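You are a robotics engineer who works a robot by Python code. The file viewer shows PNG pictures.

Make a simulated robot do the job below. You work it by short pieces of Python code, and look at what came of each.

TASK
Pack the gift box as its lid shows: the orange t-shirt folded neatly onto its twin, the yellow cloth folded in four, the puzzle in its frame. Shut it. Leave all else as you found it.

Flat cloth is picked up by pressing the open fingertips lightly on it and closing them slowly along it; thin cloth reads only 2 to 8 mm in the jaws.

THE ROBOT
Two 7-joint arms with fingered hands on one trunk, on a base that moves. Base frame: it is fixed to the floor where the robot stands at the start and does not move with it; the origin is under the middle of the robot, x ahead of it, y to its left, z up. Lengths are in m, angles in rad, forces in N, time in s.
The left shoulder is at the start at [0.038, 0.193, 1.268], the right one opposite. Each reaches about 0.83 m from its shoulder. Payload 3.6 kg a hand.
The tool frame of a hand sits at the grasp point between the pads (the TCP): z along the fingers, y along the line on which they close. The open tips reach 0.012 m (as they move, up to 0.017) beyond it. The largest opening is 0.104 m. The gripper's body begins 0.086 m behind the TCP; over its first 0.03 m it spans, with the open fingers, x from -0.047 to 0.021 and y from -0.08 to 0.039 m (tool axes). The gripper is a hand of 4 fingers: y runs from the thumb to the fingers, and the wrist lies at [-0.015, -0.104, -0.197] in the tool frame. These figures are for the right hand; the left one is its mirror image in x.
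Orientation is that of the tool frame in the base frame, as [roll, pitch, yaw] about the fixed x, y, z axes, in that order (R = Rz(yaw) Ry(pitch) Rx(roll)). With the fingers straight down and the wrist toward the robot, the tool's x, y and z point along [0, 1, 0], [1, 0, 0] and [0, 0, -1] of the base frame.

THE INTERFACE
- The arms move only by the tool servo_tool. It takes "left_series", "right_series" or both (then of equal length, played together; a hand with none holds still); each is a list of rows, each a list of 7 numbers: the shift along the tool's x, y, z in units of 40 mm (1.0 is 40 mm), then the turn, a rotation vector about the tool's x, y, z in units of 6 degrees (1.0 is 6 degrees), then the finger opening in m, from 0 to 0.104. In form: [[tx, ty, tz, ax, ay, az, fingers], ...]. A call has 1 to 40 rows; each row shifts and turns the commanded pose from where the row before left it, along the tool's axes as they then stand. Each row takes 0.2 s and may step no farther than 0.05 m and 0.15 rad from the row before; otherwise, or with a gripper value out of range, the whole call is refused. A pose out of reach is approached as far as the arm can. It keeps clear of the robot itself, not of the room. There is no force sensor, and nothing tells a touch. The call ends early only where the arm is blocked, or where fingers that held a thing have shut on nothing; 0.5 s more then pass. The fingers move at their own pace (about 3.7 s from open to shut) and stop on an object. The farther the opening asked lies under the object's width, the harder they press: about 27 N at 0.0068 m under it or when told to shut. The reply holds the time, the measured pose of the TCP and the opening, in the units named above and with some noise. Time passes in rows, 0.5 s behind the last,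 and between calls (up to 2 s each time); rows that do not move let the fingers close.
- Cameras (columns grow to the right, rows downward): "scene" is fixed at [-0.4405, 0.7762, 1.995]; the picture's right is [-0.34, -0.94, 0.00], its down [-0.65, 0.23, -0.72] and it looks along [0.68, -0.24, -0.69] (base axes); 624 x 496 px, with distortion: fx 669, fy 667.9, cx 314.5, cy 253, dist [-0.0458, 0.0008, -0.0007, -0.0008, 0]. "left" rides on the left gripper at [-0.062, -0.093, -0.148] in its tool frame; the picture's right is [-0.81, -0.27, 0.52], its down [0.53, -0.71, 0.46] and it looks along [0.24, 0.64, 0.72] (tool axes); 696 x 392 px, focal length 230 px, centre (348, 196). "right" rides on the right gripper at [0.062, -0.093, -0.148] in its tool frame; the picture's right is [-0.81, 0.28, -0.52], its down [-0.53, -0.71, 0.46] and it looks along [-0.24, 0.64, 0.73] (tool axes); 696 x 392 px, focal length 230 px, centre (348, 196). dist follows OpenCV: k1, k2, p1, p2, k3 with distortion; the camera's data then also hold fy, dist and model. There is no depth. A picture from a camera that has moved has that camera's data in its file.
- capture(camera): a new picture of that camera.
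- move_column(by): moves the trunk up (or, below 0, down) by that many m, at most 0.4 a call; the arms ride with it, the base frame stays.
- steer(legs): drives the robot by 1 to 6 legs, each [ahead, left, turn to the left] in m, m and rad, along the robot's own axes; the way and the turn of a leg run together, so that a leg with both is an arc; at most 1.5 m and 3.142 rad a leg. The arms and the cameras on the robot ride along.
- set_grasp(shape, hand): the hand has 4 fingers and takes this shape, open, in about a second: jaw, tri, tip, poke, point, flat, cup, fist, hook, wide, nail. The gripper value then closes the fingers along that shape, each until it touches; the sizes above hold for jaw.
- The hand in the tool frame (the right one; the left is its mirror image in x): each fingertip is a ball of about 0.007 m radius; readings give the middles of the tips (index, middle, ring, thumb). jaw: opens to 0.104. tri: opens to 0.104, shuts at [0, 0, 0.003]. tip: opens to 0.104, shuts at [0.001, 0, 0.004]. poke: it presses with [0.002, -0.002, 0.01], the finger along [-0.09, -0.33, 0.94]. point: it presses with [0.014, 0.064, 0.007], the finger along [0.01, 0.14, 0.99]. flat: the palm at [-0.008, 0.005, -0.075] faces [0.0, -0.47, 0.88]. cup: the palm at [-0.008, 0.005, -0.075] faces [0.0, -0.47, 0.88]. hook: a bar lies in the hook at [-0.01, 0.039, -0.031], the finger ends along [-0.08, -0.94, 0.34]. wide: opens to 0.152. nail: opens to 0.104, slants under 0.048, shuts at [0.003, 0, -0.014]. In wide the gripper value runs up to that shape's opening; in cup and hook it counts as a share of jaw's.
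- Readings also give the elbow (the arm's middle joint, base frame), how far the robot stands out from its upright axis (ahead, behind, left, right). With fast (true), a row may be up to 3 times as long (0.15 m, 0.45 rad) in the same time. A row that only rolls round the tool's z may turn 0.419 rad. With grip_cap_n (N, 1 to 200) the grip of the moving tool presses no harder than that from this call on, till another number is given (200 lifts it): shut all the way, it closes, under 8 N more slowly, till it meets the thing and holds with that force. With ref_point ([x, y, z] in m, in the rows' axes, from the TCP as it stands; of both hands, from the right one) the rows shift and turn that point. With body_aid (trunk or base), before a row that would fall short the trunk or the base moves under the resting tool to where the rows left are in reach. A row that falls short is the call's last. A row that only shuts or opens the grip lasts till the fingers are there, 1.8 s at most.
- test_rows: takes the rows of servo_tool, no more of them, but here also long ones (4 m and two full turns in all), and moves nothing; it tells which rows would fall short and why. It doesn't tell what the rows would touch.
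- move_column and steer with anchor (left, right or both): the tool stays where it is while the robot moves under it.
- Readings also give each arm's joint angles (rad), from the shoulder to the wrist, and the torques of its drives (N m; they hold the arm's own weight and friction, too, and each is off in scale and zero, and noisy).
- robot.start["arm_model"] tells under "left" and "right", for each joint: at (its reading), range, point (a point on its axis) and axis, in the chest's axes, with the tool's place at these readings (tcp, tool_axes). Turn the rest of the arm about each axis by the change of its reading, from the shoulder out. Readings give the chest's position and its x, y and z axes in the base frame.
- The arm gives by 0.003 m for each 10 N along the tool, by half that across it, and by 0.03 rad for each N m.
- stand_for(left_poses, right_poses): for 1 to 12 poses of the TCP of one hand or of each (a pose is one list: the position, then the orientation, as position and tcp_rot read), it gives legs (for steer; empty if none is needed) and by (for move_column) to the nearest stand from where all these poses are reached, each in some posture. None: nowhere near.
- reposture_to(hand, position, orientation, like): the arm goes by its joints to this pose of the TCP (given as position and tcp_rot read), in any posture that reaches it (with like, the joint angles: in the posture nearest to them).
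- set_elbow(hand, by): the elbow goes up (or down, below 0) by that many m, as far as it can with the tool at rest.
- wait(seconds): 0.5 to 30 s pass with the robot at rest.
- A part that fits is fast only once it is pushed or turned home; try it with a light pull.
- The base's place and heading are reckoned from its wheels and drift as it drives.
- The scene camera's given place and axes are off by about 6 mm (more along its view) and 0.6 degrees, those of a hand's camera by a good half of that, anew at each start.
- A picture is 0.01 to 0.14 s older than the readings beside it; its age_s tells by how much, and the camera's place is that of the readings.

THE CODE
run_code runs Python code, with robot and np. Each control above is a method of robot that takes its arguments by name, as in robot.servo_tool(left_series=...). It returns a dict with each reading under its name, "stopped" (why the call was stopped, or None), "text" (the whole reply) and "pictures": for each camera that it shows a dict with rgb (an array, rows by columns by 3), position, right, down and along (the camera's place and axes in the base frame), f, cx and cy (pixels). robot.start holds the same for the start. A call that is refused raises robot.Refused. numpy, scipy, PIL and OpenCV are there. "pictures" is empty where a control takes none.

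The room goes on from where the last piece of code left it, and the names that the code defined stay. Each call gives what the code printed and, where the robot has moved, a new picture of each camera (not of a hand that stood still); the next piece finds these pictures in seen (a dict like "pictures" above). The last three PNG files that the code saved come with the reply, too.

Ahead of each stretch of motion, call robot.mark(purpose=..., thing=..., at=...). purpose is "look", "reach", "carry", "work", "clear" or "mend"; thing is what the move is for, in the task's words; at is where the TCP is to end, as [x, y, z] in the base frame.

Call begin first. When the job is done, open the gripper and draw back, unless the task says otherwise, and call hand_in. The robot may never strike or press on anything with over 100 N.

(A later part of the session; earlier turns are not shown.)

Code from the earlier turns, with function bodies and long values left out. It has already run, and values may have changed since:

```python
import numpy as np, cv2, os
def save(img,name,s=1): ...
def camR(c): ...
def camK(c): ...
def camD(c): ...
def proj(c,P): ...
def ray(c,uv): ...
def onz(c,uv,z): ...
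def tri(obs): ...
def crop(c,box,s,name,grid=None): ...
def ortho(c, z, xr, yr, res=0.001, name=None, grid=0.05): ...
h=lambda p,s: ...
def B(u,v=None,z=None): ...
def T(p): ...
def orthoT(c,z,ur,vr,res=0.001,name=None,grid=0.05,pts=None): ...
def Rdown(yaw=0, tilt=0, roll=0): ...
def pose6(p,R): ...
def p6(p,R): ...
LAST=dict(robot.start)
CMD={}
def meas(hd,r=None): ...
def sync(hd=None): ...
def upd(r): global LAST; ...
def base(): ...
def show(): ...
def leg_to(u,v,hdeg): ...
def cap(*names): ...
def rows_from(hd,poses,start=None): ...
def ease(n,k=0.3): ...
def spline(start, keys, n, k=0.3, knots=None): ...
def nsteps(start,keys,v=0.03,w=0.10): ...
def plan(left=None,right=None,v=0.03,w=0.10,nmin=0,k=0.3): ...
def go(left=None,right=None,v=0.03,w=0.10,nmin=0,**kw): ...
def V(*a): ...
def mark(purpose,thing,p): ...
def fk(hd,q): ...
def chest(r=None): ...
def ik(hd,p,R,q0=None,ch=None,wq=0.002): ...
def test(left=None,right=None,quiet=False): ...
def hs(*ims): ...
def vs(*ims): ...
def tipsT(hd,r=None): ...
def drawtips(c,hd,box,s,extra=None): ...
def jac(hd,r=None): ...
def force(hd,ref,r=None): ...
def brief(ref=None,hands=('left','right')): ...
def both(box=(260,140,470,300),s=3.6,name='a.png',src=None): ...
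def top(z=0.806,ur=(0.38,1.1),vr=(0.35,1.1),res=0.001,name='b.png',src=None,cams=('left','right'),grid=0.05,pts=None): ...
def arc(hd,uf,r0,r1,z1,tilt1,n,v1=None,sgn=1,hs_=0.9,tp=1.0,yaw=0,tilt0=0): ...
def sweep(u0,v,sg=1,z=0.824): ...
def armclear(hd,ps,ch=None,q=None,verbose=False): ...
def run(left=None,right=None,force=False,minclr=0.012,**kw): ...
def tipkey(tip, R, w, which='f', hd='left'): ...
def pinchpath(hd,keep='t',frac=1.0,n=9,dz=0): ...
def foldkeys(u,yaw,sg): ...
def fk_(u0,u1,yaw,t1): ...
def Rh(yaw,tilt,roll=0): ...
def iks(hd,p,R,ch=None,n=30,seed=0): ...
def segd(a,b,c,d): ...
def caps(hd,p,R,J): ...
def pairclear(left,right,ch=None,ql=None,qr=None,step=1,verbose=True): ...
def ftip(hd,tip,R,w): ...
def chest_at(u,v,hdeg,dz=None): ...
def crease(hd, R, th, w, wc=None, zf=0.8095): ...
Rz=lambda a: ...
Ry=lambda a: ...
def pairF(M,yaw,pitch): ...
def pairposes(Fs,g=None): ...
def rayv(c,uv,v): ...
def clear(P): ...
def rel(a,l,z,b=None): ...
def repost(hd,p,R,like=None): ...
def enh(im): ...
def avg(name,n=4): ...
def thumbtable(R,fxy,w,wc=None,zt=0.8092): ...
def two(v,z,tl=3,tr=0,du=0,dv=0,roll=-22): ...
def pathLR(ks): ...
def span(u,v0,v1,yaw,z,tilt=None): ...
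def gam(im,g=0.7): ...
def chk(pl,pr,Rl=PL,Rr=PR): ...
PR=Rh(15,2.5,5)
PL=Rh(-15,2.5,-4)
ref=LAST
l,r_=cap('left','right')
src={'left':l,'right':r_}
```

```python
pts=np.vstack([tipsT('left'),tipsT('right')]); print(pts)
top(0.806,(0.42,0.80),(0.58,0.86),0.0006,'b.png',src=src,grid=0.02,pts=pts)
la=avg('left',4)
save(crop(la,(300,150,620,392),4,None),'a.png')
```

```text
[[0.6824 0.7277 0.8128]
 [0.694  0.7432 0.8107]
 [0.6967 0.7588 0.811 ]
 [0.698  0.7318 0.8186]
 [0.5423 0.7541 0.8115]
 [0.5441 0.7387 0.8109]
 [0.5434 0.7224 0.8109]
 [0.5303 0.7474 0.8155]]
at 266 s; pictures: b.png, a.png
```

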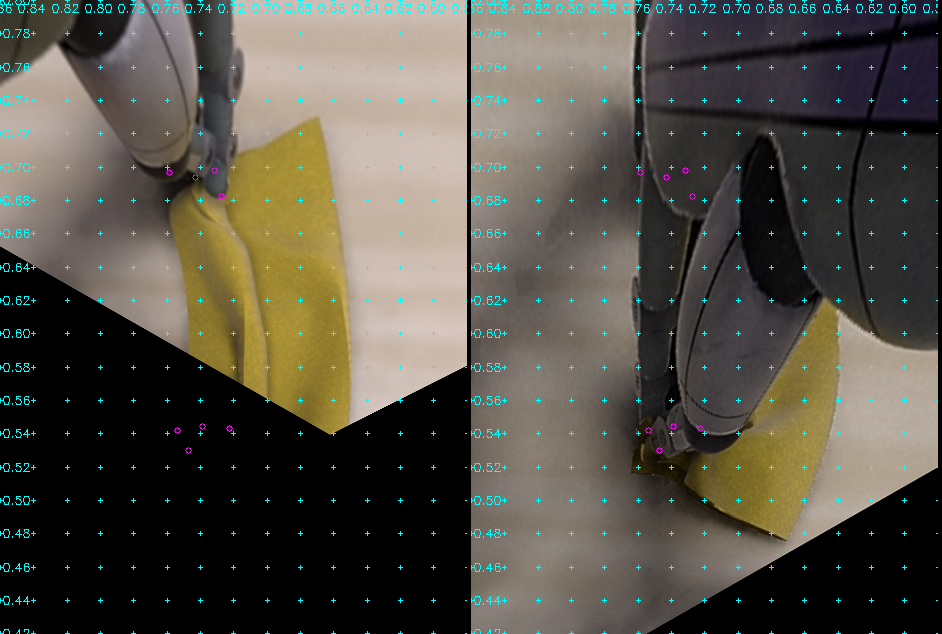

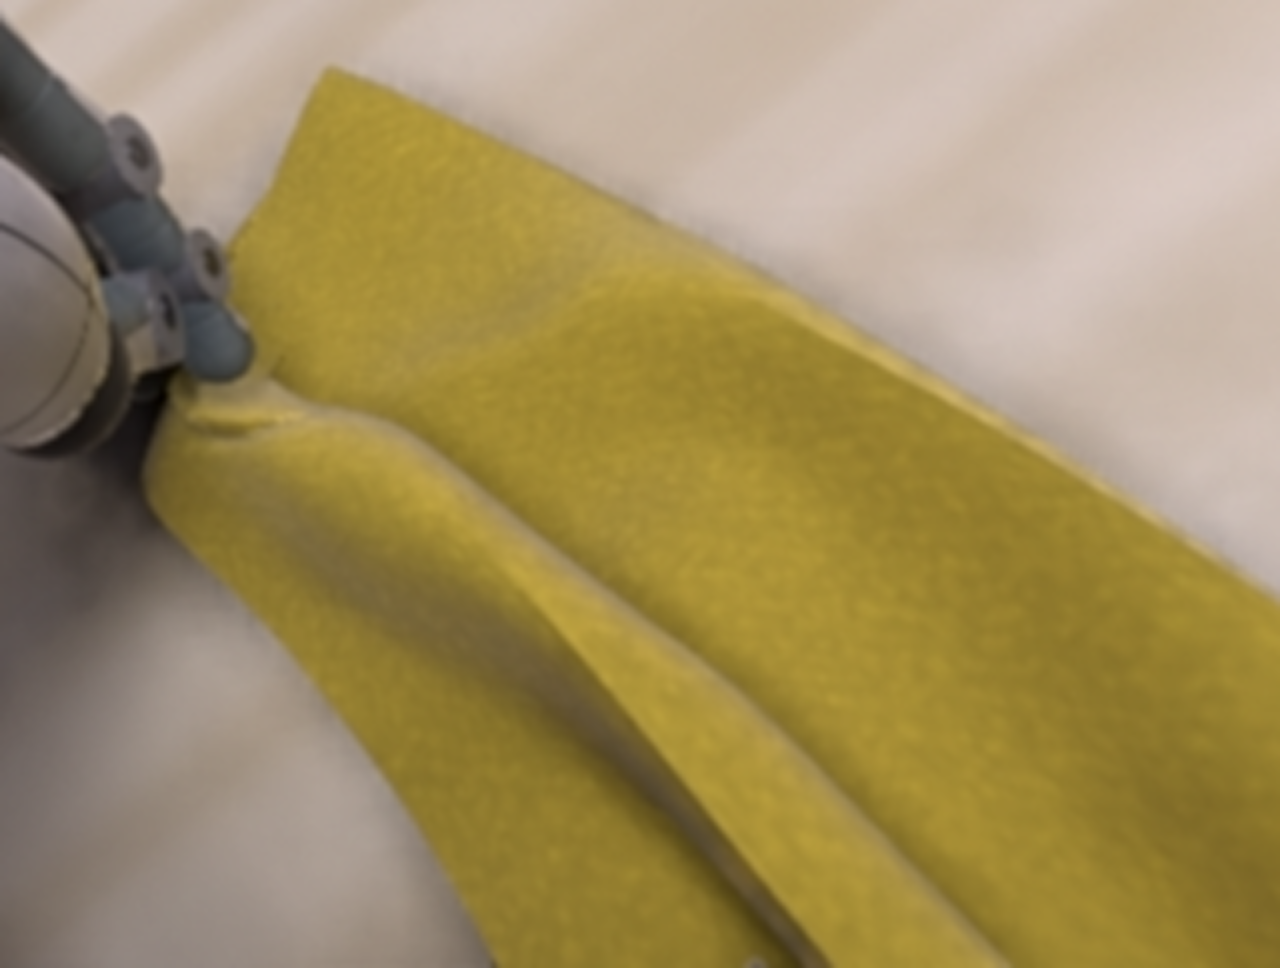

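```python
pl,pr=CMD['left'][0].copy(),CMD['right'][0].copy()
mark('work','yellow cloth',pl+V(0,-0.008,0.035))
go(left=[(pl+V(0.004,-0.008,0.035),PL,0)],right=[(pr+V(0,-0.008,0.035),PR,0)],v=0.012,nmin=4)
brief(ref)
l,r_=cap('left','right'); src={'left':l,'right':r_}
both((260,140,520,392),2.8,'c.png',src=src)
```

```text
left [0.6896 0.7244 0.8463] err [-0.6 -0.3 -0.1] w 0.0 F [ 0.5 -0.6 -0.4] tipz [0.8395 0.8357 0.8375 0.8451]
right [0.5309 0.739  0.8476] err [ 0.  -0.7 -0. ] w 0.0056 F [-1.3  0.3 -0.8] tipz [0.8372 0.8371 0.8372 0.8417]
at 267 s; pictures: scene, right, left, c.png
```

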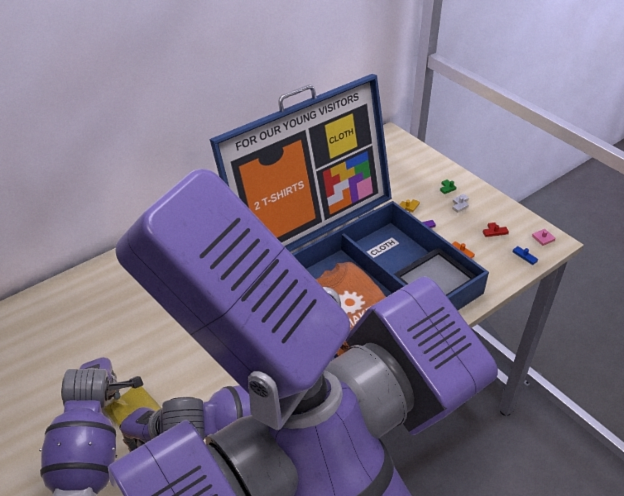

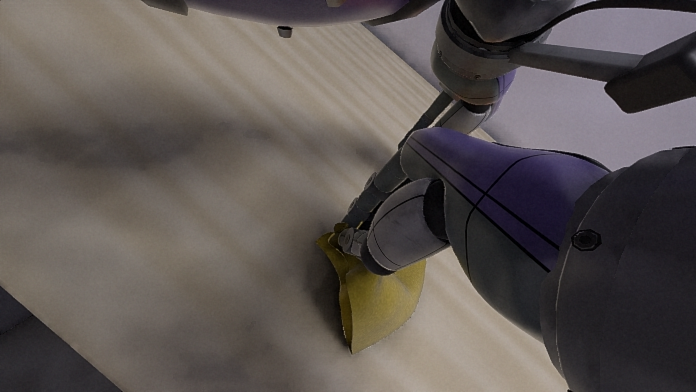

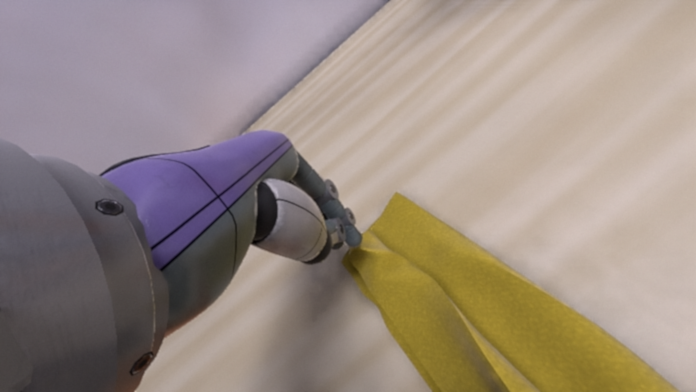

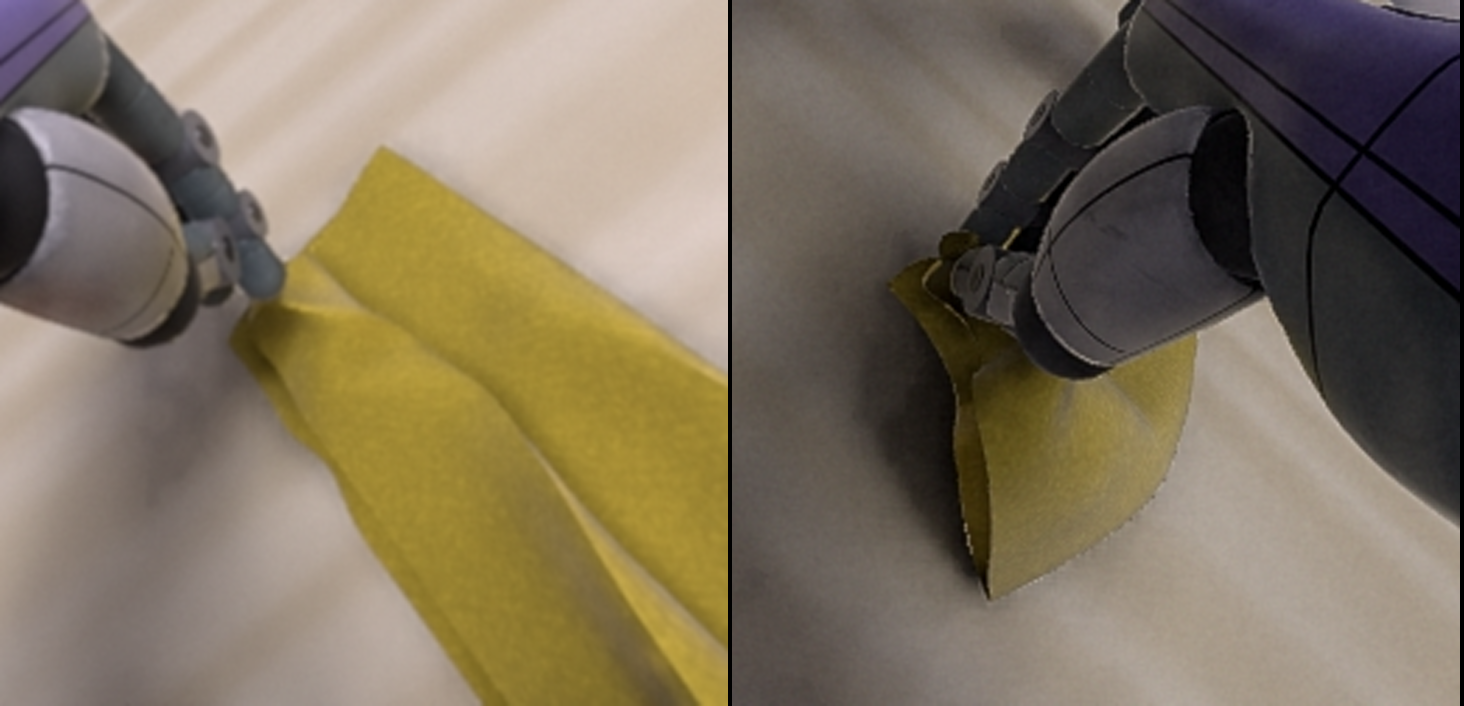

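```python
la=avg('left',4); src={'left':la,'right':r_}
pts=np.vstack([tipsT('left'),tipsT('right')])
save(orthoT(la,0.806,(0.48,0.78),(0.60,0.82),0.0003,grid=0.02,pts=pts),'b.png')
```

```text
at 267 s; pictures: b.png
```

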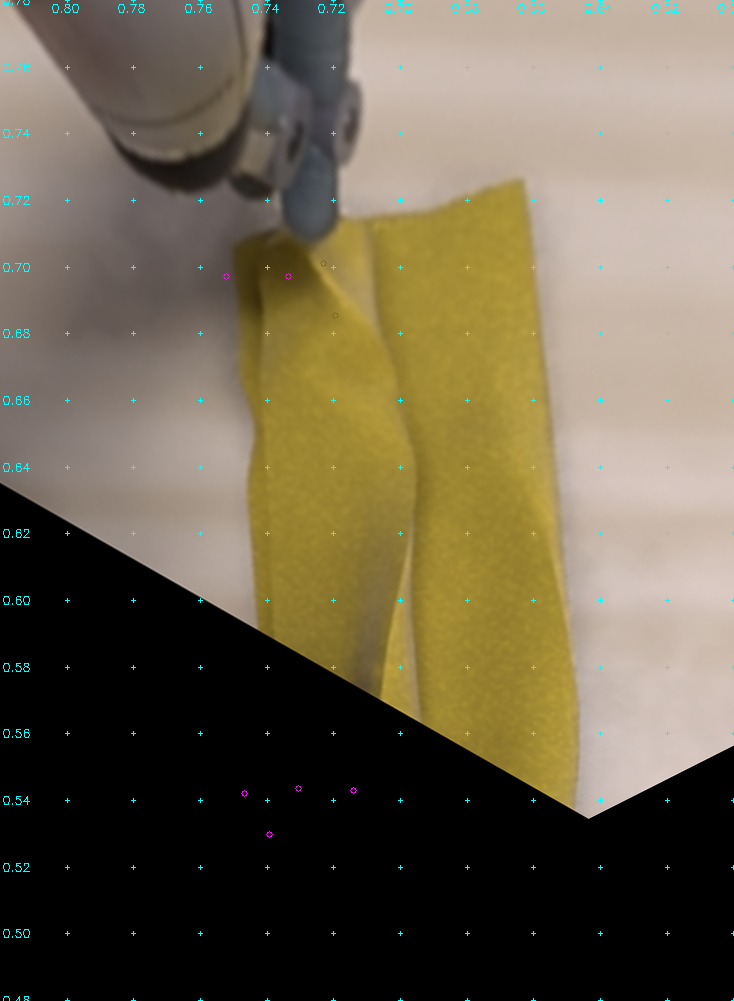

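```python
PL2=Rh(-6,3.5,-3); PR2=Rh(24,2.5,7)
pr=CMD['right'][0].copy()
chk((0.678,0.726,0.812),pr,PL2,PR2); chk((0.664,0.728,0.812),pr,PL2,PR2);chk((0.664,0.728,0.812),pr,PL2,PR)
chk((0.664,0.70,0.95),(0.53,0.71,0.95),PL2,PR2);chk((0.664,0.70,0.95),(0.53,0.71,0.95),PL,PR2)
```

```text
[0.68 0.73 0.81] [ 0.72  0.44 -0.54  1.74  0.26 -1.14  0.52] 0.000 | [0.53 0.74 0.85] [ 0.82  0.08 -1.09  1.87  0.04 -1.4   0.8 ] 0.000 gap -0.010 5 3 env 0.089
[0.66 0.73 0.81] [ 0.68  0.46 -0.53  1.8   0.25 -1.15  0.53] 0.000 | [0.53 0.74 0.85] [ 0.82  0.08 -1.09  1.87  0.04 -1.4   0.8 ] 0.000 gap -0.021 5 3 env 0.089
[0.66 0.73 0.81] [ 0.68  0.46 -0.53  1.8   0.25 -1.15  0.53] 0.000 | [0.53 0.74 0.85] [ 0.8   0.02 -1.11  1.85 -0.11 -1.51  0.92] 0.000 gap -0.016 2 3 env 0.096
[0.66 0.7  0.95] [ 0.93  0.43 -0.53  2.03  0.36 -1.59  0.6 ] 0.000 | [0.53 0.71 0.95] [ 0.93  0.06 -0.96  2.12  0.17 -1.73  0.74] 0.000 gap -0.004 5 3 env 0.081
[0.66 0.7  0.95] [ 0.95  0.49 -0.52  1.99  0.54 -1.5   0.48] 0.000 | [0.53 0.71 0.95] [ 0.93  0.06 -0.96  2.12  0.17 -1.73  0.74] 0.000 gap -0.006 5 3 env 0.081
at 267 s; pictures: none, as the robot has not moved
```

```python
for Rr in (Rh(20,20,7),Rh(25,20,10),Rh(30,25,10),Rh(25,15,15)):
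    print('--')
    chk((0.664,0.728,0.812),pr,PL2,Rr); chk((0.664,0.70,0.95),(0.53,0.71,0.95),PL2,Rr); chk((0.664,0.77,0.825),(0.53,0.78,0.825),PL2,Rr)
```

```text
--
[0.66 0.73 0.81] [ 0.68  0.46 -0.53  1.8   0.25 -1.15  0.53] 0.000 | [0.53 0.74 0.85] [ 0.72  0.17 -1.22  1.94 -0.36 -1.19  1.02] 0.000 gap -0.005 5 3 env 0.099
[0.66 0.7  0.95] [ 0.93  0.43 -0.53  2.03  0.36 -1.59  0.6 ] 0.000 | [0.53 0.71 0.95] [ 0.81  0.17 -1.12  2.24 -0.19 -1.49  0.86] 0.000 gap 0.019 5 3 env 0.079
[0.66 0.77 0.82] [ 0.67  0.56 -0.46  1.83  0.36 -1.14  0.49] 0.000 | [0.53 0.78 0.82] [ 0.73  0.06 -1.27  1.76 -0.43 -1.14  1.09] 0.000 gap 0.019 5 3 env 0.081
--
[0.66 0.73 0.81] [ 0.68  0.46 -0.53  1.8   0.25 -1.15  0.53] 0.000 | [0.53 0.74 0.85] [ 0.73  0.23 -1.18  1.96 -0.24 -1.06  0.95] 0.000 gap -0.010 5 3 env 0.094
[0.66 0.7  0.95] [ 0.93  0.43 -0.53  2.03  0.36 -1.59  0.6 ] 0.000 | [0.53 0.71 0.95] [ 0.82  0.24 -1.07  2.25 -0.05 -1.37  0.83] 0.000 gap 0.017 5 3 env 0.074
[0.66 0.77 0.82] [ 0.67  0.56 -0.46  1.83  0.36 -1.14  0.49] 0.000 | [0.53 0.78 0.82] [ 0.73  0.12 -1.23  1.79 -0.31 -1.01  1.01] 0.000 gap 0.017 5 3 env 0.079
--
[0.66 0.73 0.81] [ 0.68  0.46 -0.53  1.8   0.25 -1.15  0.53] 0.000 | [0.53 0.74 0.85] [ 0.72  0.29 -1.19  1.96 -0.26 -0.9   0.94] 0.000 gap -0.008 5 3 env 0.091
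[0.66 0.7  0.95] [ 0.93  0.43 -0.53  2.03  0.36 -1.59  0.6 ] 0.000 | [0.53 0.71 0.95] [ 0.81  0.33 -1.08  2.26 -0.04 -1.2   0.81] 0.000 gap 0.019 5 3 env 0.077
[0.66 0.77 0.82] [ 0.67  0.56 -0.46  1.83  0.36 -1.14  0.49] 0.000 | [0.53 0.78 0.82] [ 0.72  0.17 -1.24  1.79 -0.34 -0.86  1.  ] 0.000 gap 0.019 5 3 env 0.068
--
[0.66 0.73 0.81] [ 0.68  0.46 -0.53  1.8   0.25 -1.15  0.53] 0.000 | [0.53 0.74 0.85] [ 0.74  0.23 -1.12  1.95 -0.05 -1.06  0.9 ] 0.000 gap -0.017 5 3 env 0.089
[0.66 0.7  0.95] [ 0.93  0.43 -0.53  2.03  0.36 -1.59  0.6 ] 0.000 | [0.53 0.71 0.95] [ 0.83  0.24 -0.98  2.23  0.12 -1.38  0.81] 0.000 gap 0.010 5 3 env 0.072
[0.66 0.77 0.82] [ 0.67  0.56 -0.46  1.83  0.36 -1.14  0.49] 0.000 | [0.53 0.78 0.82] [ 0.74  0.12 -1.17  1.79 -0.13 -1.    0.94] 0.000 gap 0.010 5 3 env 0.085
at 267 s; pictures: none, as the robot has not moved
```

```python
res=[]
for ly in (-6,-12,-18):
  for ry in (5,15,22):
    for rt in (10,20):
      for rr in (0,5):
        Rl=Rh(ly,3,-3); Rr=Rh(ry,rt,rr); g=[]
        for a,b in (((0.666,0.727,0.812),(0.528,0.742,0.83)),((0.666,0.70,0.95),(0.528,0.71,0.95)),((0.666,0.76,0.825),(0.528,0.77,0.825))):
            g.append(pairclear([(V(*a),Rl,0)],[(V(*b),Rr,0)],verbose=False)[0])
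        res.append((min(g),ly,ry,rt,rr,g))
for x in sorted(res,reverse=True)[:14]: print(x)
```

```text
(np.float64(0.015), -6, 15, 20, 5, [np.float64(0.015), np.float64(0.026), np.float64(0.026)])
(np.float64(0.014), -6, 22, 20, 0, [np.float64(0.014), np.float64(0.022), np.float64(0.026)])
(np.float64(0.013), -6, 15, 20, 0, [np.float64(0.013), np.float64(0.02), np.float64(0.027)])
(np.float64(0.013), -12, 5, 20, 5, [np.float64(0.013), np.float64(0.024), np.float64(0.024)])
(np.float64(0.012), -6, 22, 20, 5, [np.float64(0.012), np.float64(0.023), np.float64(0.023)])
(np.float64(0.012), -12, 15, 20, 0, [np.float64(0.012), np.float64(0.023), np.float64(0.023)])
(np.float64(0.01), -18, 5, 20, 0, [np.float64(0.01), np.float64(0.021), np.float64(0.021)])
(np.float64(0.009), -12, 22, 20, 0, [np.float64(0.009), np.float64(0.021), np.float64(0.021)])
(np.float64(0.009), -12, 15, 20, 5, [np.float64(0.009), np.float64(0.021), np.float64(0.021)])
(np.float64(0.009), -12, 5, 20, 0, [np.float64(0.009), np.float64(0.026), np.float64(0.017)])
(np.float64(0.008), -18, 5, 20, 5, [np.float64(0.008), np.float64(0.021), np.float64(0.021)])
(np.float64(0.007), -18, 15, 20, 0, [np.float64(0.007), np.float64(0.019), np.float64(0.019)])
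(np.float64(0.006), -6, 15, 10, 5, [np.float64(0.006), np.float64(0.016), np.float64(0.011)])
(np.float64(0.006), -6, 5, 20, 5, [np.float64(0.006), np.float64(0.023), np.float64(0.013)])
at 267 s; pictures: none, as the robot has not moved
```

```python
PL2=Rh(-6,3.5,-3); PR2=Rh(15,20,5)
mark('mend','yellow cloth',V(0.679,0.726,0.812))
Lp=spline(CMD['left'],[(V(0.684,0.725,0.838),Rh(-10,3,-3),0.03),(V(0.679,0.726,0.826),PL2,0.036),(V(0.679,0.726,0.8115),PL2,0.036)],10,knots=[0,5,8,10])
Rp=spline(CMD['right'],[(V(0.528,0.742,0.832),PR2,0),(V(0.528,0.742,0.830),PR2,0)],10,knots=[0,7,10])
print(pairclear(Lp,Rp,step=2,verbose=False)[0])
run(left=Lp,right=Rp)
brief(ref)
l,r_=cap('left','right'); src={'left':l,'right':r_}
both((260,140,520,392),2.8,'c.png',src=src)
save(orthoT(l,0.806,(0.56,0.76),(0.62,0.80),0.0003,grid=0.02,pts=tipsT('left')),'b.png')
```

```text
0.018
left [0.6795 0.7254 0.8155] err [ 0.5 -0.6  4. ] w 0.0356 F [-1.4  2.5  7. ] tipz [0.8056 0.8048 0.8088 0.8041]
right [0.5279 0.7417 0.8307] err [-0.1 -0.3  0.7] w 0.0056 F [ 3.1  3.7 -1.9] tipz [0.8243 0.8233 0.8218 0.8245]
at 270 s; pictures: scene, right, left, c.png, b.png
```

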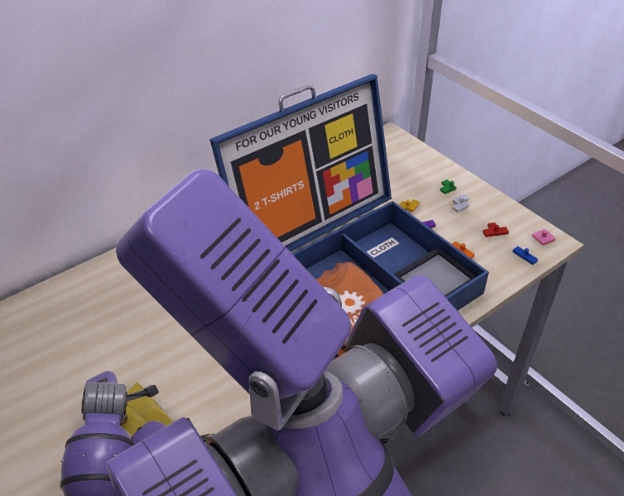

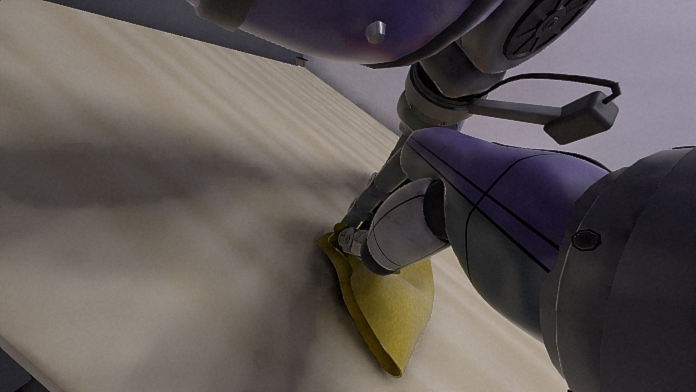

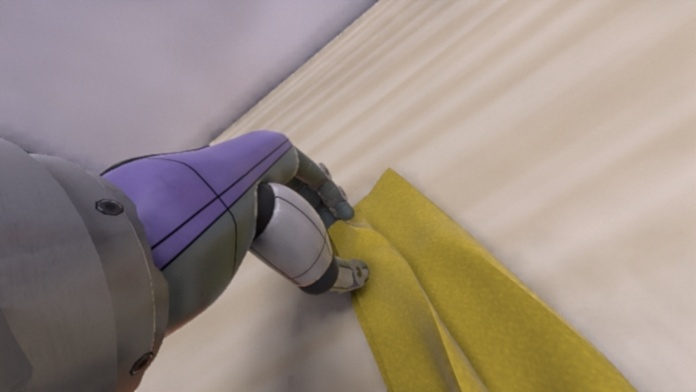

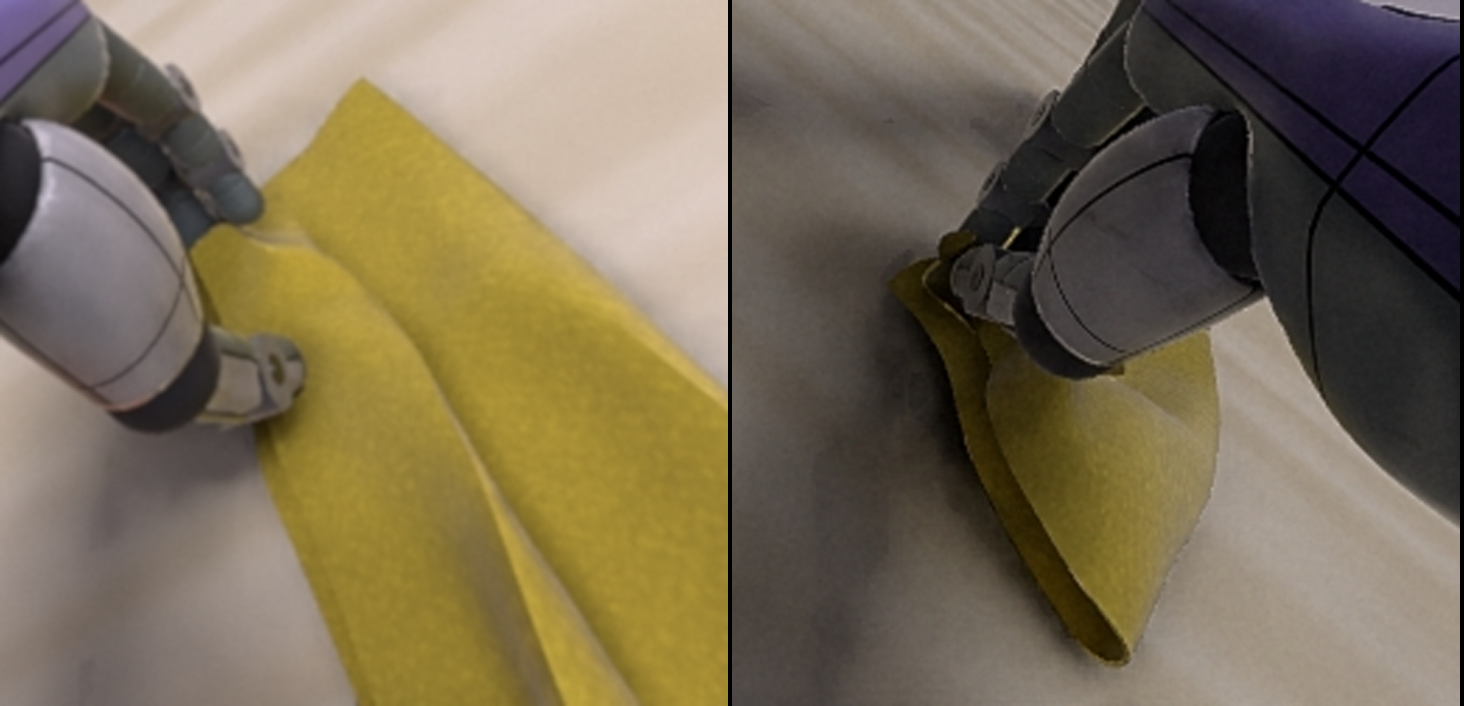

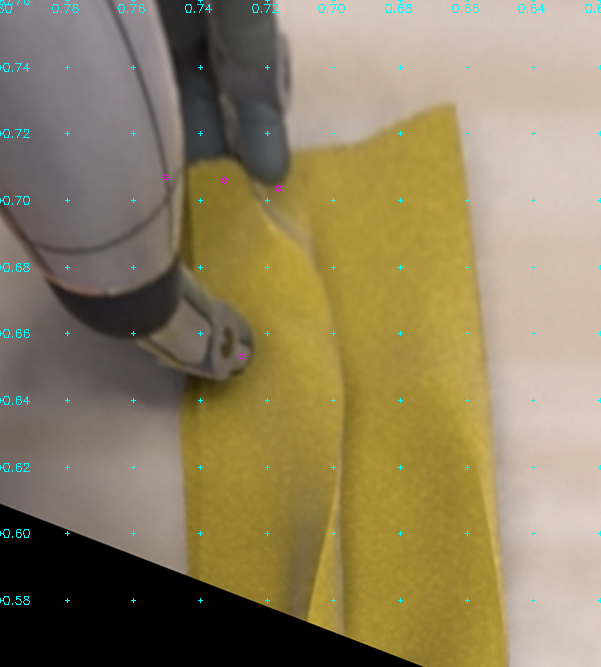

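```python
CMD['left'][0]=CMD['left'][0].copy()
mark('mend','yellow cloth',V(0.665,0.728,0.812))
run(left=pinchpath('left','t',0.8,dz=0.0008))
brief(ref); print(tipsT('left'))
l,r_=cap('left','right'); src={'left':l,'right':r_}
both((260,140,520,392),2.8,'c.png',src=src)
```

```text
left [0.6654 0.7267 0.8138] err [ 0.7 -0.8  2.4] w 0.0021 F [ 3.1 -0.5  3. ] tipz [0.804  0.8025 0.8057 0.8077]
right [0.5283 0.7418 0.8306] err [ 0.3 -0.2  0.6] w 0.0056 F [ 4.1  5.2 -2.8] tipz [0.8242 0.8232 0.8217 0.8244]
[[0.6743 0.7178 0.811 ]
 [0.676  0.736  0.8095]
 [0.6726 0.7536 0.8127]
 [0.6673 0.7285 0.8147]]
at 273 s; pictures: scene, left, c.png
```

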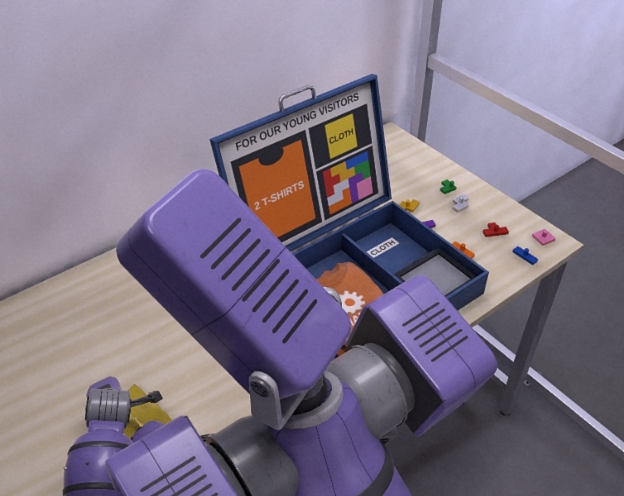

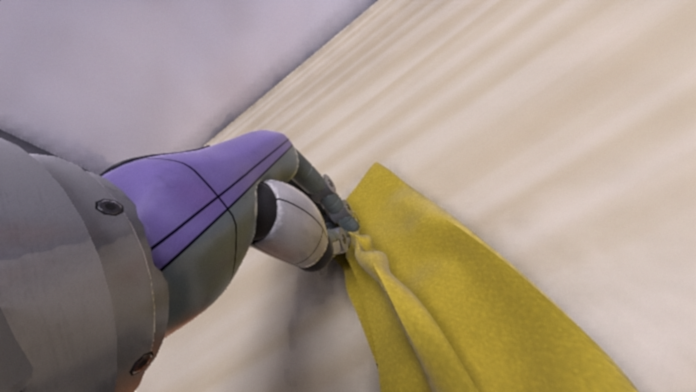

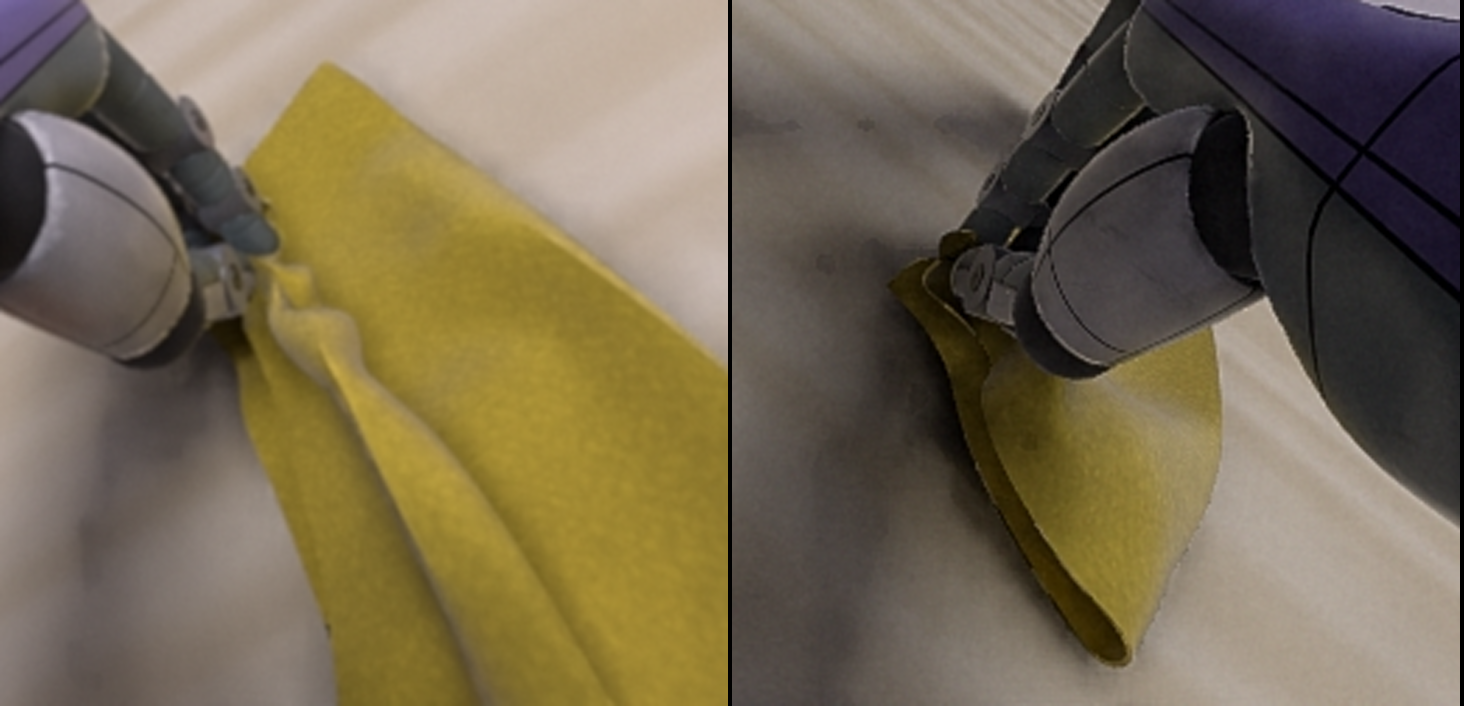

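```python
mark('work','yellow cloth',V(0.672,0.69,0.945))
P=plan(left=[(V(0.669,0.722,0.845),PL2,0),(V(0.674,0.69,0.945),PL2,0)],right=[(V(0.527,0.735,0.852),PR2,0),(V(0.526,0.70,0.945),PR2,0)],v=0.02)
print(pairclear(P['left'],P['right'],step=2,verbose=False)[0])
run(**P)
brief(ref)
l,r_=cap('left','right'); src={'left':l,'right':r_}
both((260,140,520,392),2.8,'c.png',src=src)
```

```text
0.015
left [0.6728 0.6894 0.9455] err [-1.2 -0.6  0.5] w 0.0016 F [-6.9  4.7  2.8] tipz [0.9345 0.9337 0.9369 0.9394]
right [0.5264 0.6991 0.9455] err [ 0.4 -0.9  0.5] w 0.0055 F [2.2 3.9 0.2] tipz [0.9399 0.9381 0.9366 0.9393]
at 275 s; pictures: scene, right, left, c.png
```

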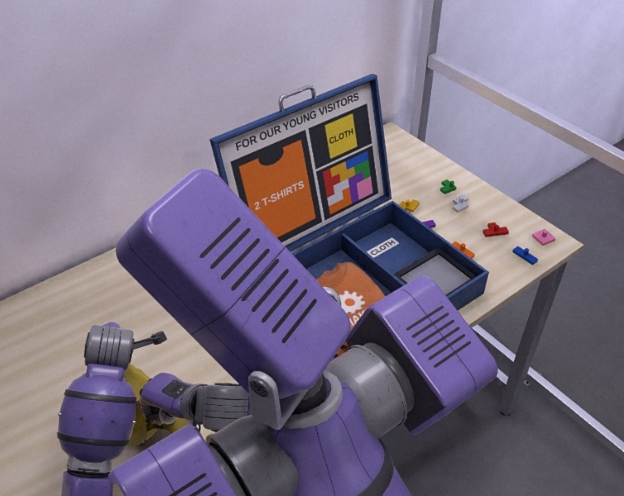

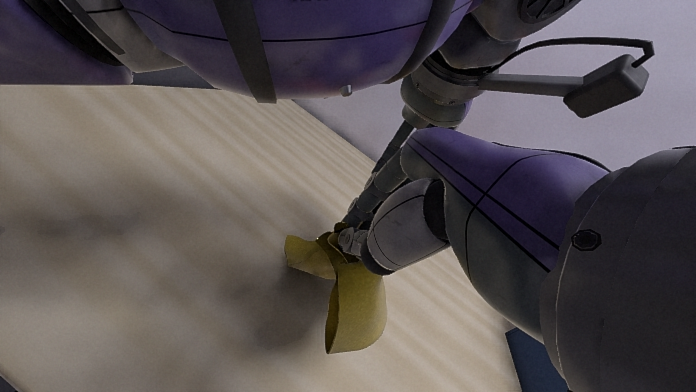

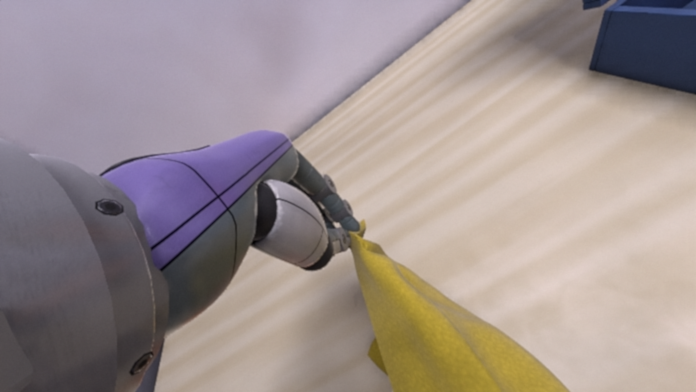

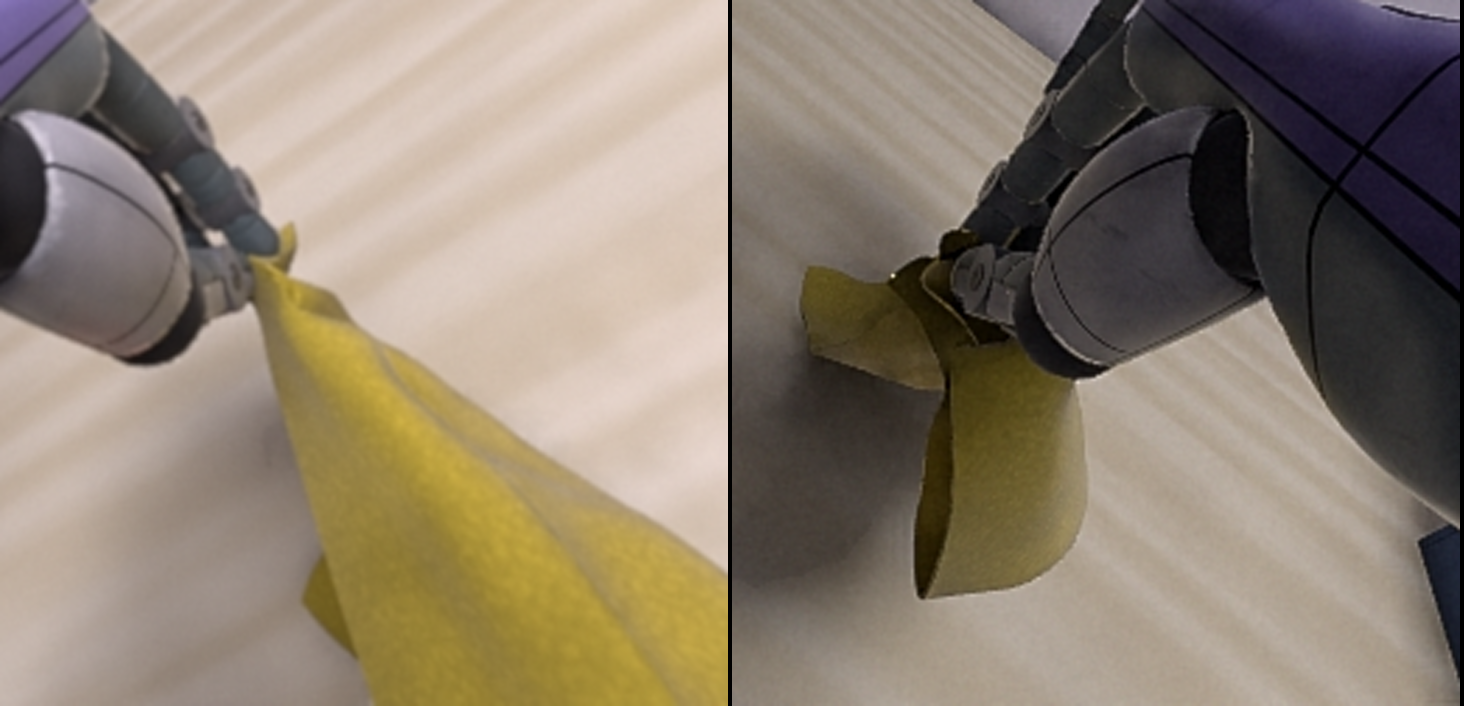

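```python
la=avg('left',4); ra=avg('right',4); sc=avg('scene',3)
save(hs(crop(la,(330,200,600,392),3.5,None,10) ,enh(crop(ra,(270,215,410,365),4.5,None,10))),'a.png')
save(crop(sc,(60,320,260,496),5,None),'b.png')
top(0.804,(0.42,0.80),(0.56,0.86),0.0006,'c.png',src={'left':la,'right':ra},grid=0.02)
```

```text
at 275 s; pictures: a.png, b.png, c.png
```

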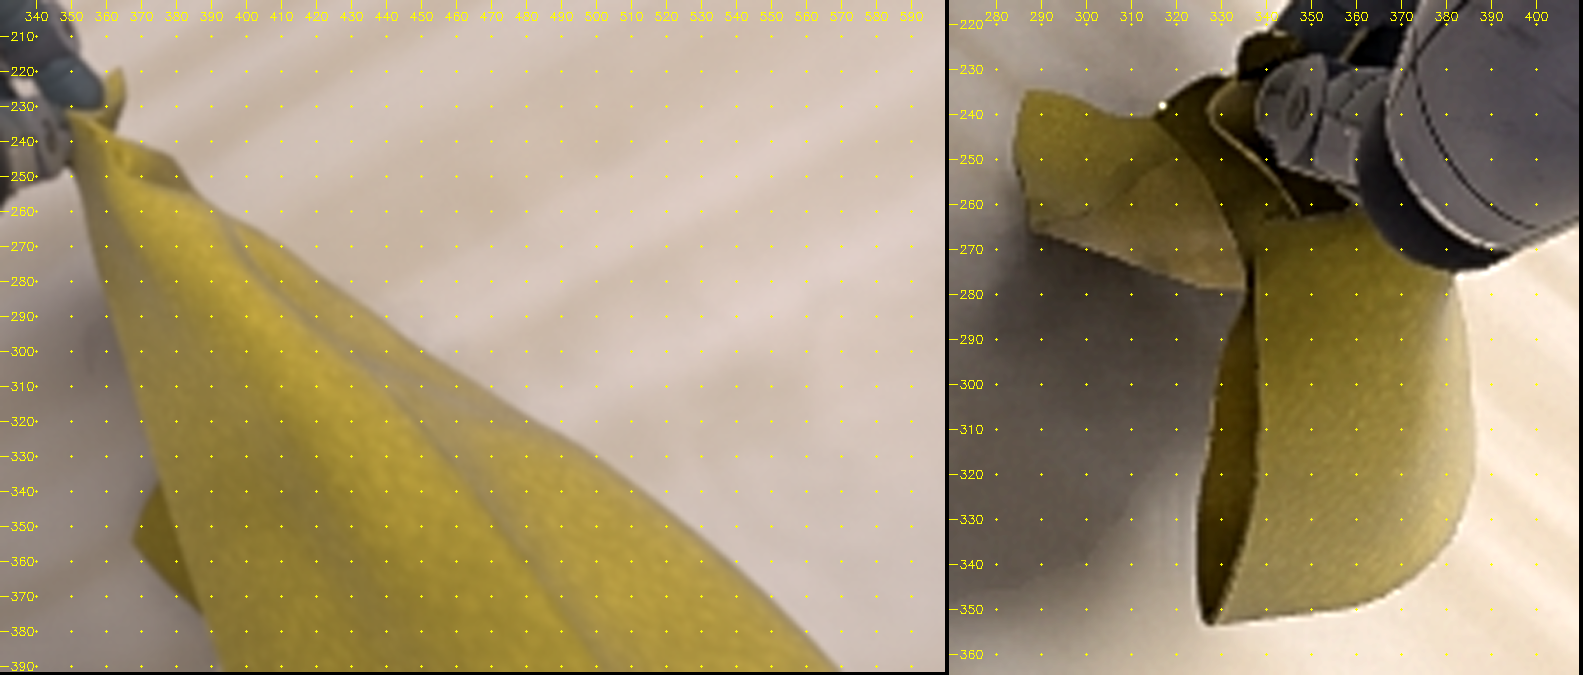

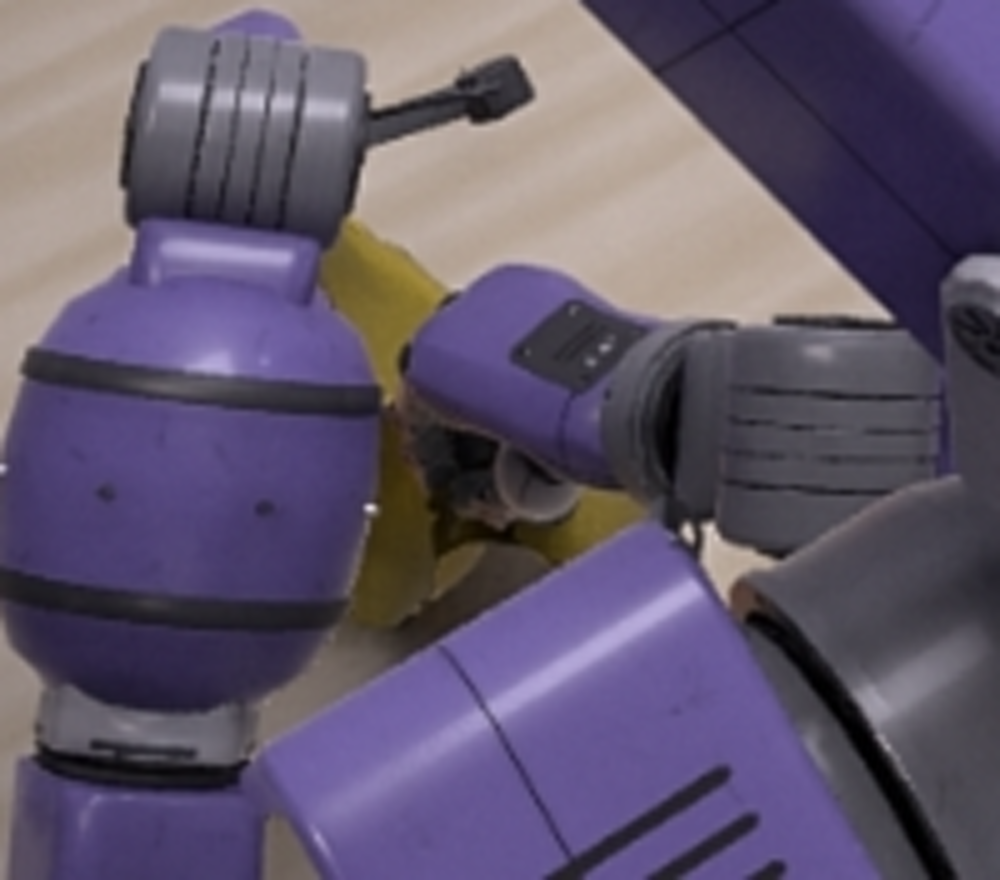

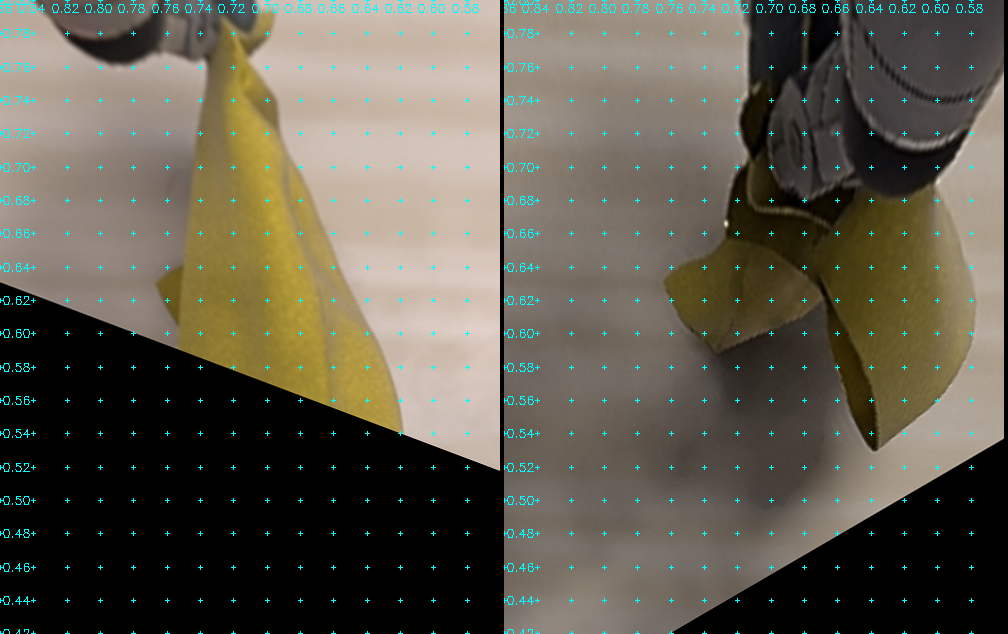

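```python
mark('mend','yellow cloth',V(0.622,0.738,0.835))
Lp=spline(CMD['left'],[(V(0.650,0.735,0.905),PL2,0),(V(0.624,0.742,0.838),PL2,0)],10)
Rp=spline(CMD['right'],[(V(0.503,0.735,0.895),PR2,0),(V(0.480,0.748,0.835),PR2,0)],10)
print(pairclear(Lp,Rp,step=3,verbose=True)[0])
print([round(np.linalg.norm(a[0]-b[0]),3) for a,b in zip(Lp,Rp)],[round(np.linalg.norm(V(0.6166,0.735,0.805)-b[0]),3) for b in Rp])
test(Lp,Rp)
```

```text
[0.67 0.69 0.94] [ 0.92  0.4  -0.53  1.99  0.34 -1.56  0.58] 0.000 | [0.52 0.7  0.94] [ 0.77  0.14 -1.15  2.22 -0.33 -1.57  0.89] 0.000 gap 0.028 1 3 env 0.091
[0.66 0.73 0.92] [ 0.8   0.5  -0.47  2.04  0.37 -1.47  0.56] 0.000 | [0.51 0.73 0.91] [ 0.72  0.1  -1.24  2.12 -0.43 -1.5   0.97] 0.000 gap 0.032 5 3 env 0.098
[0.64 0.74 0.87] [ 0.67  0.54 -0.47  2.04  0.33 -1.34  0.57] 0.000 | [0.49 0.74 0.87] [ 0.66  0.1  -1.31  2.01 -0.53 -1.41  1.06] 0.000 gap 0.032 5 3 env 0.104
[0.62 0.74 0.84] [ 0.59  0.55 -0.48  2.01  0.28 -1.24  0.58] 0.000 | [0.48 0.75 0.83] [ 0.63  0.11 -1.34  1.94 -0.59 -1.34  1.13] 0.000 gap 0.029 5 3 env 0.093
0.028
[np.float64(0.148), np.float64(0.148), np.float64(0.147), np.float64(0.146), np.float64(0.146), np.float64(0.145), np.float64(0.145), np.float64(0.145), np.float64(0.144), np.float64(0.144)] [np.float64(0.168), np.float64(0.163), np.float64(0.156), np.float64(0.15), np.float64(0.145), np.float64(0.141), np.float64(0.139), np.float64(0.139), np.float64(0.14), np.float64(0.14)]
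TEST: every row is in reach
at 275 s; pictures: scene
```

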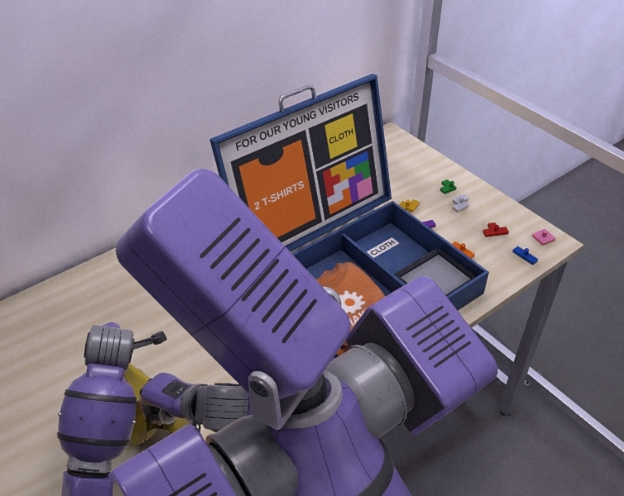

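```python
PR3=Rh(15,12,5)
B2=V(0.628,0.765,0.803)
Rp=spline(CMD['right'],[(V(0.492,0.745,0.928),Rh(15,16,5),0),(V(0.458,0.772,0.878),Rh(15,13,5),0),(V(0.443,0.780,0.828),PR3,0)],12)
Lp=spline(CMD['left'],[(V(0.637,0.735,0.930),PL2,0),(V(0.602,0.760,0.884),PL2,0),(V(0.586,0.766,0.838),PL2,0)],12)
print(pairclear(Lp,Rp,step=3,verbose=True)[0])
print([float(round(np.linalg.norm(a[0]-b[0]),3)) for a,b in zip(Lp,Rp)],[float(round(np.linalg.norm(B2-b[0]),3)) for b in Rp])
ok=test(Lp,Rp)
```

```text
[0.66 0.72 0.94] [ 0.86  0.47 -0.49  2.06  0.37 -1.56  0.58] 0.000 | [0.51 0.73 0.94] [ 0.76  0.06 -1.19  2.18 -0.36 -1.62  0.9 ] 0.000 gap 0.025 1 3 env 0.096
[0.62 0.75 0.91] [ 0.69  0.58 -0.42  2.17  0.39 -1.48  0.58] 0.000 | [0.48 0.76 0.91] [ 0.71 -0.02 -1.28  2.08 -0.42 -1.63  0.95] 0.000 gap 0.025 5 3 env 0.101
[0.59 0.76 0.87] [ 0.51  0.63 -0.4   2.18  0.34 -1.32  0.58] 0.000 | [0.45 0.78 0.86] [ 0.65 -0.02 -1.35  1.96 -0.48 -1.54  1.05] 0.000 gap 0.026 5 3 env 0.108
[0.59 0.77 0.84] [ 0.44  0.64 -0.41  2.14  0.29 -1.22  0.59] 0.000 | [0.44 0.78 0.83] [ 0.62 -0.01 -1.38  1.88 -0.51 -1.47  1.11] 0.000 gap 0.027 1 5 env 0.105
0.025
[0.148, 0.147, 0.147, 0.146, 0.145, 0.145, 0.144, 0.144, 0.144, 0.144, 0.144, 0.144] [0.186, 0.186, 0.185, 0.185, 0.186, 0.186, 0.186, 0.186, 0.186, 0.186, 0.187, 0.187]
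TEST: every row is in reach
at 275 s; pictures: scene
```

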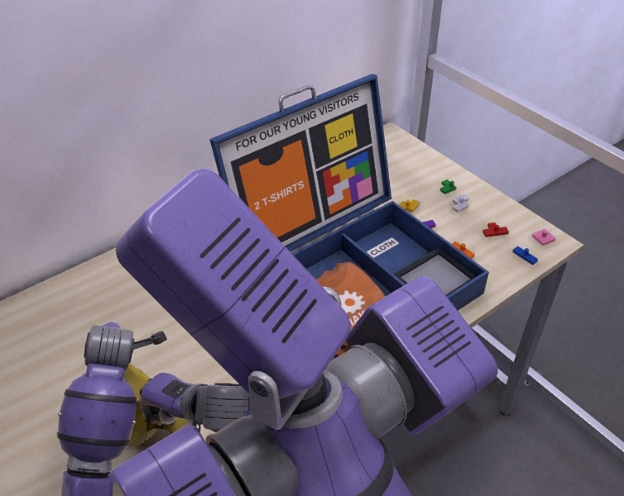

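```python
Lp=spline(CMD['left'],[(V(0.636,0.725,0.932),PL2,0),(V(0.600,0.742,0.890),PL2,0),(V(0.581,0.745,0.846),PL2,0)],12)
print(pairclear(Lp,Rp,step=3,verbose=False)[0],[float(round(np.linalg.norm(a[0]-b[0]),3)) for a,b in zip(Lp,Rp)])
mark('mend','yellow cloth',Lp[-1][0])
assert pairclear(Lp,Rp,step=3,verbose=False)[0]>0.004
run(left=Lp,right=Rp)
brief(ref)
l,r_=cap('left','right'); src={'left':l,'right':r_}
both((260,140,520,392),2.8,'c.png',src=src)
top(0.804,(0.38,0.74),(0.58,0.86),0.0006,'b.png',src=src,grid=0.02,pts=tipsT('left'))
```

```text
0.016 [0.148, 0.147, 0.146, 0.144, 0.144, 0.143, 0.143, 0.144, 0.144, 0.144, 0.144, 0.144]
left [0.5806 0.7447 0.8461] err [-0.4 -0.3  0.1] w 0.0016 F [ 5.4 -1.7  0.3] tipz [0.8351 0.8343 0.8375 0.84  ]
right [0.4439 0.7793 0.8279] err [ 0.9 -0.7 -0.1] w 0.0055 F [ 7.2  3.2 -2.7] tipz [0.8195 0.8193 0.8182 0.8218]
at 278 s; pictures: scene, right, left, c.png, b.png
```

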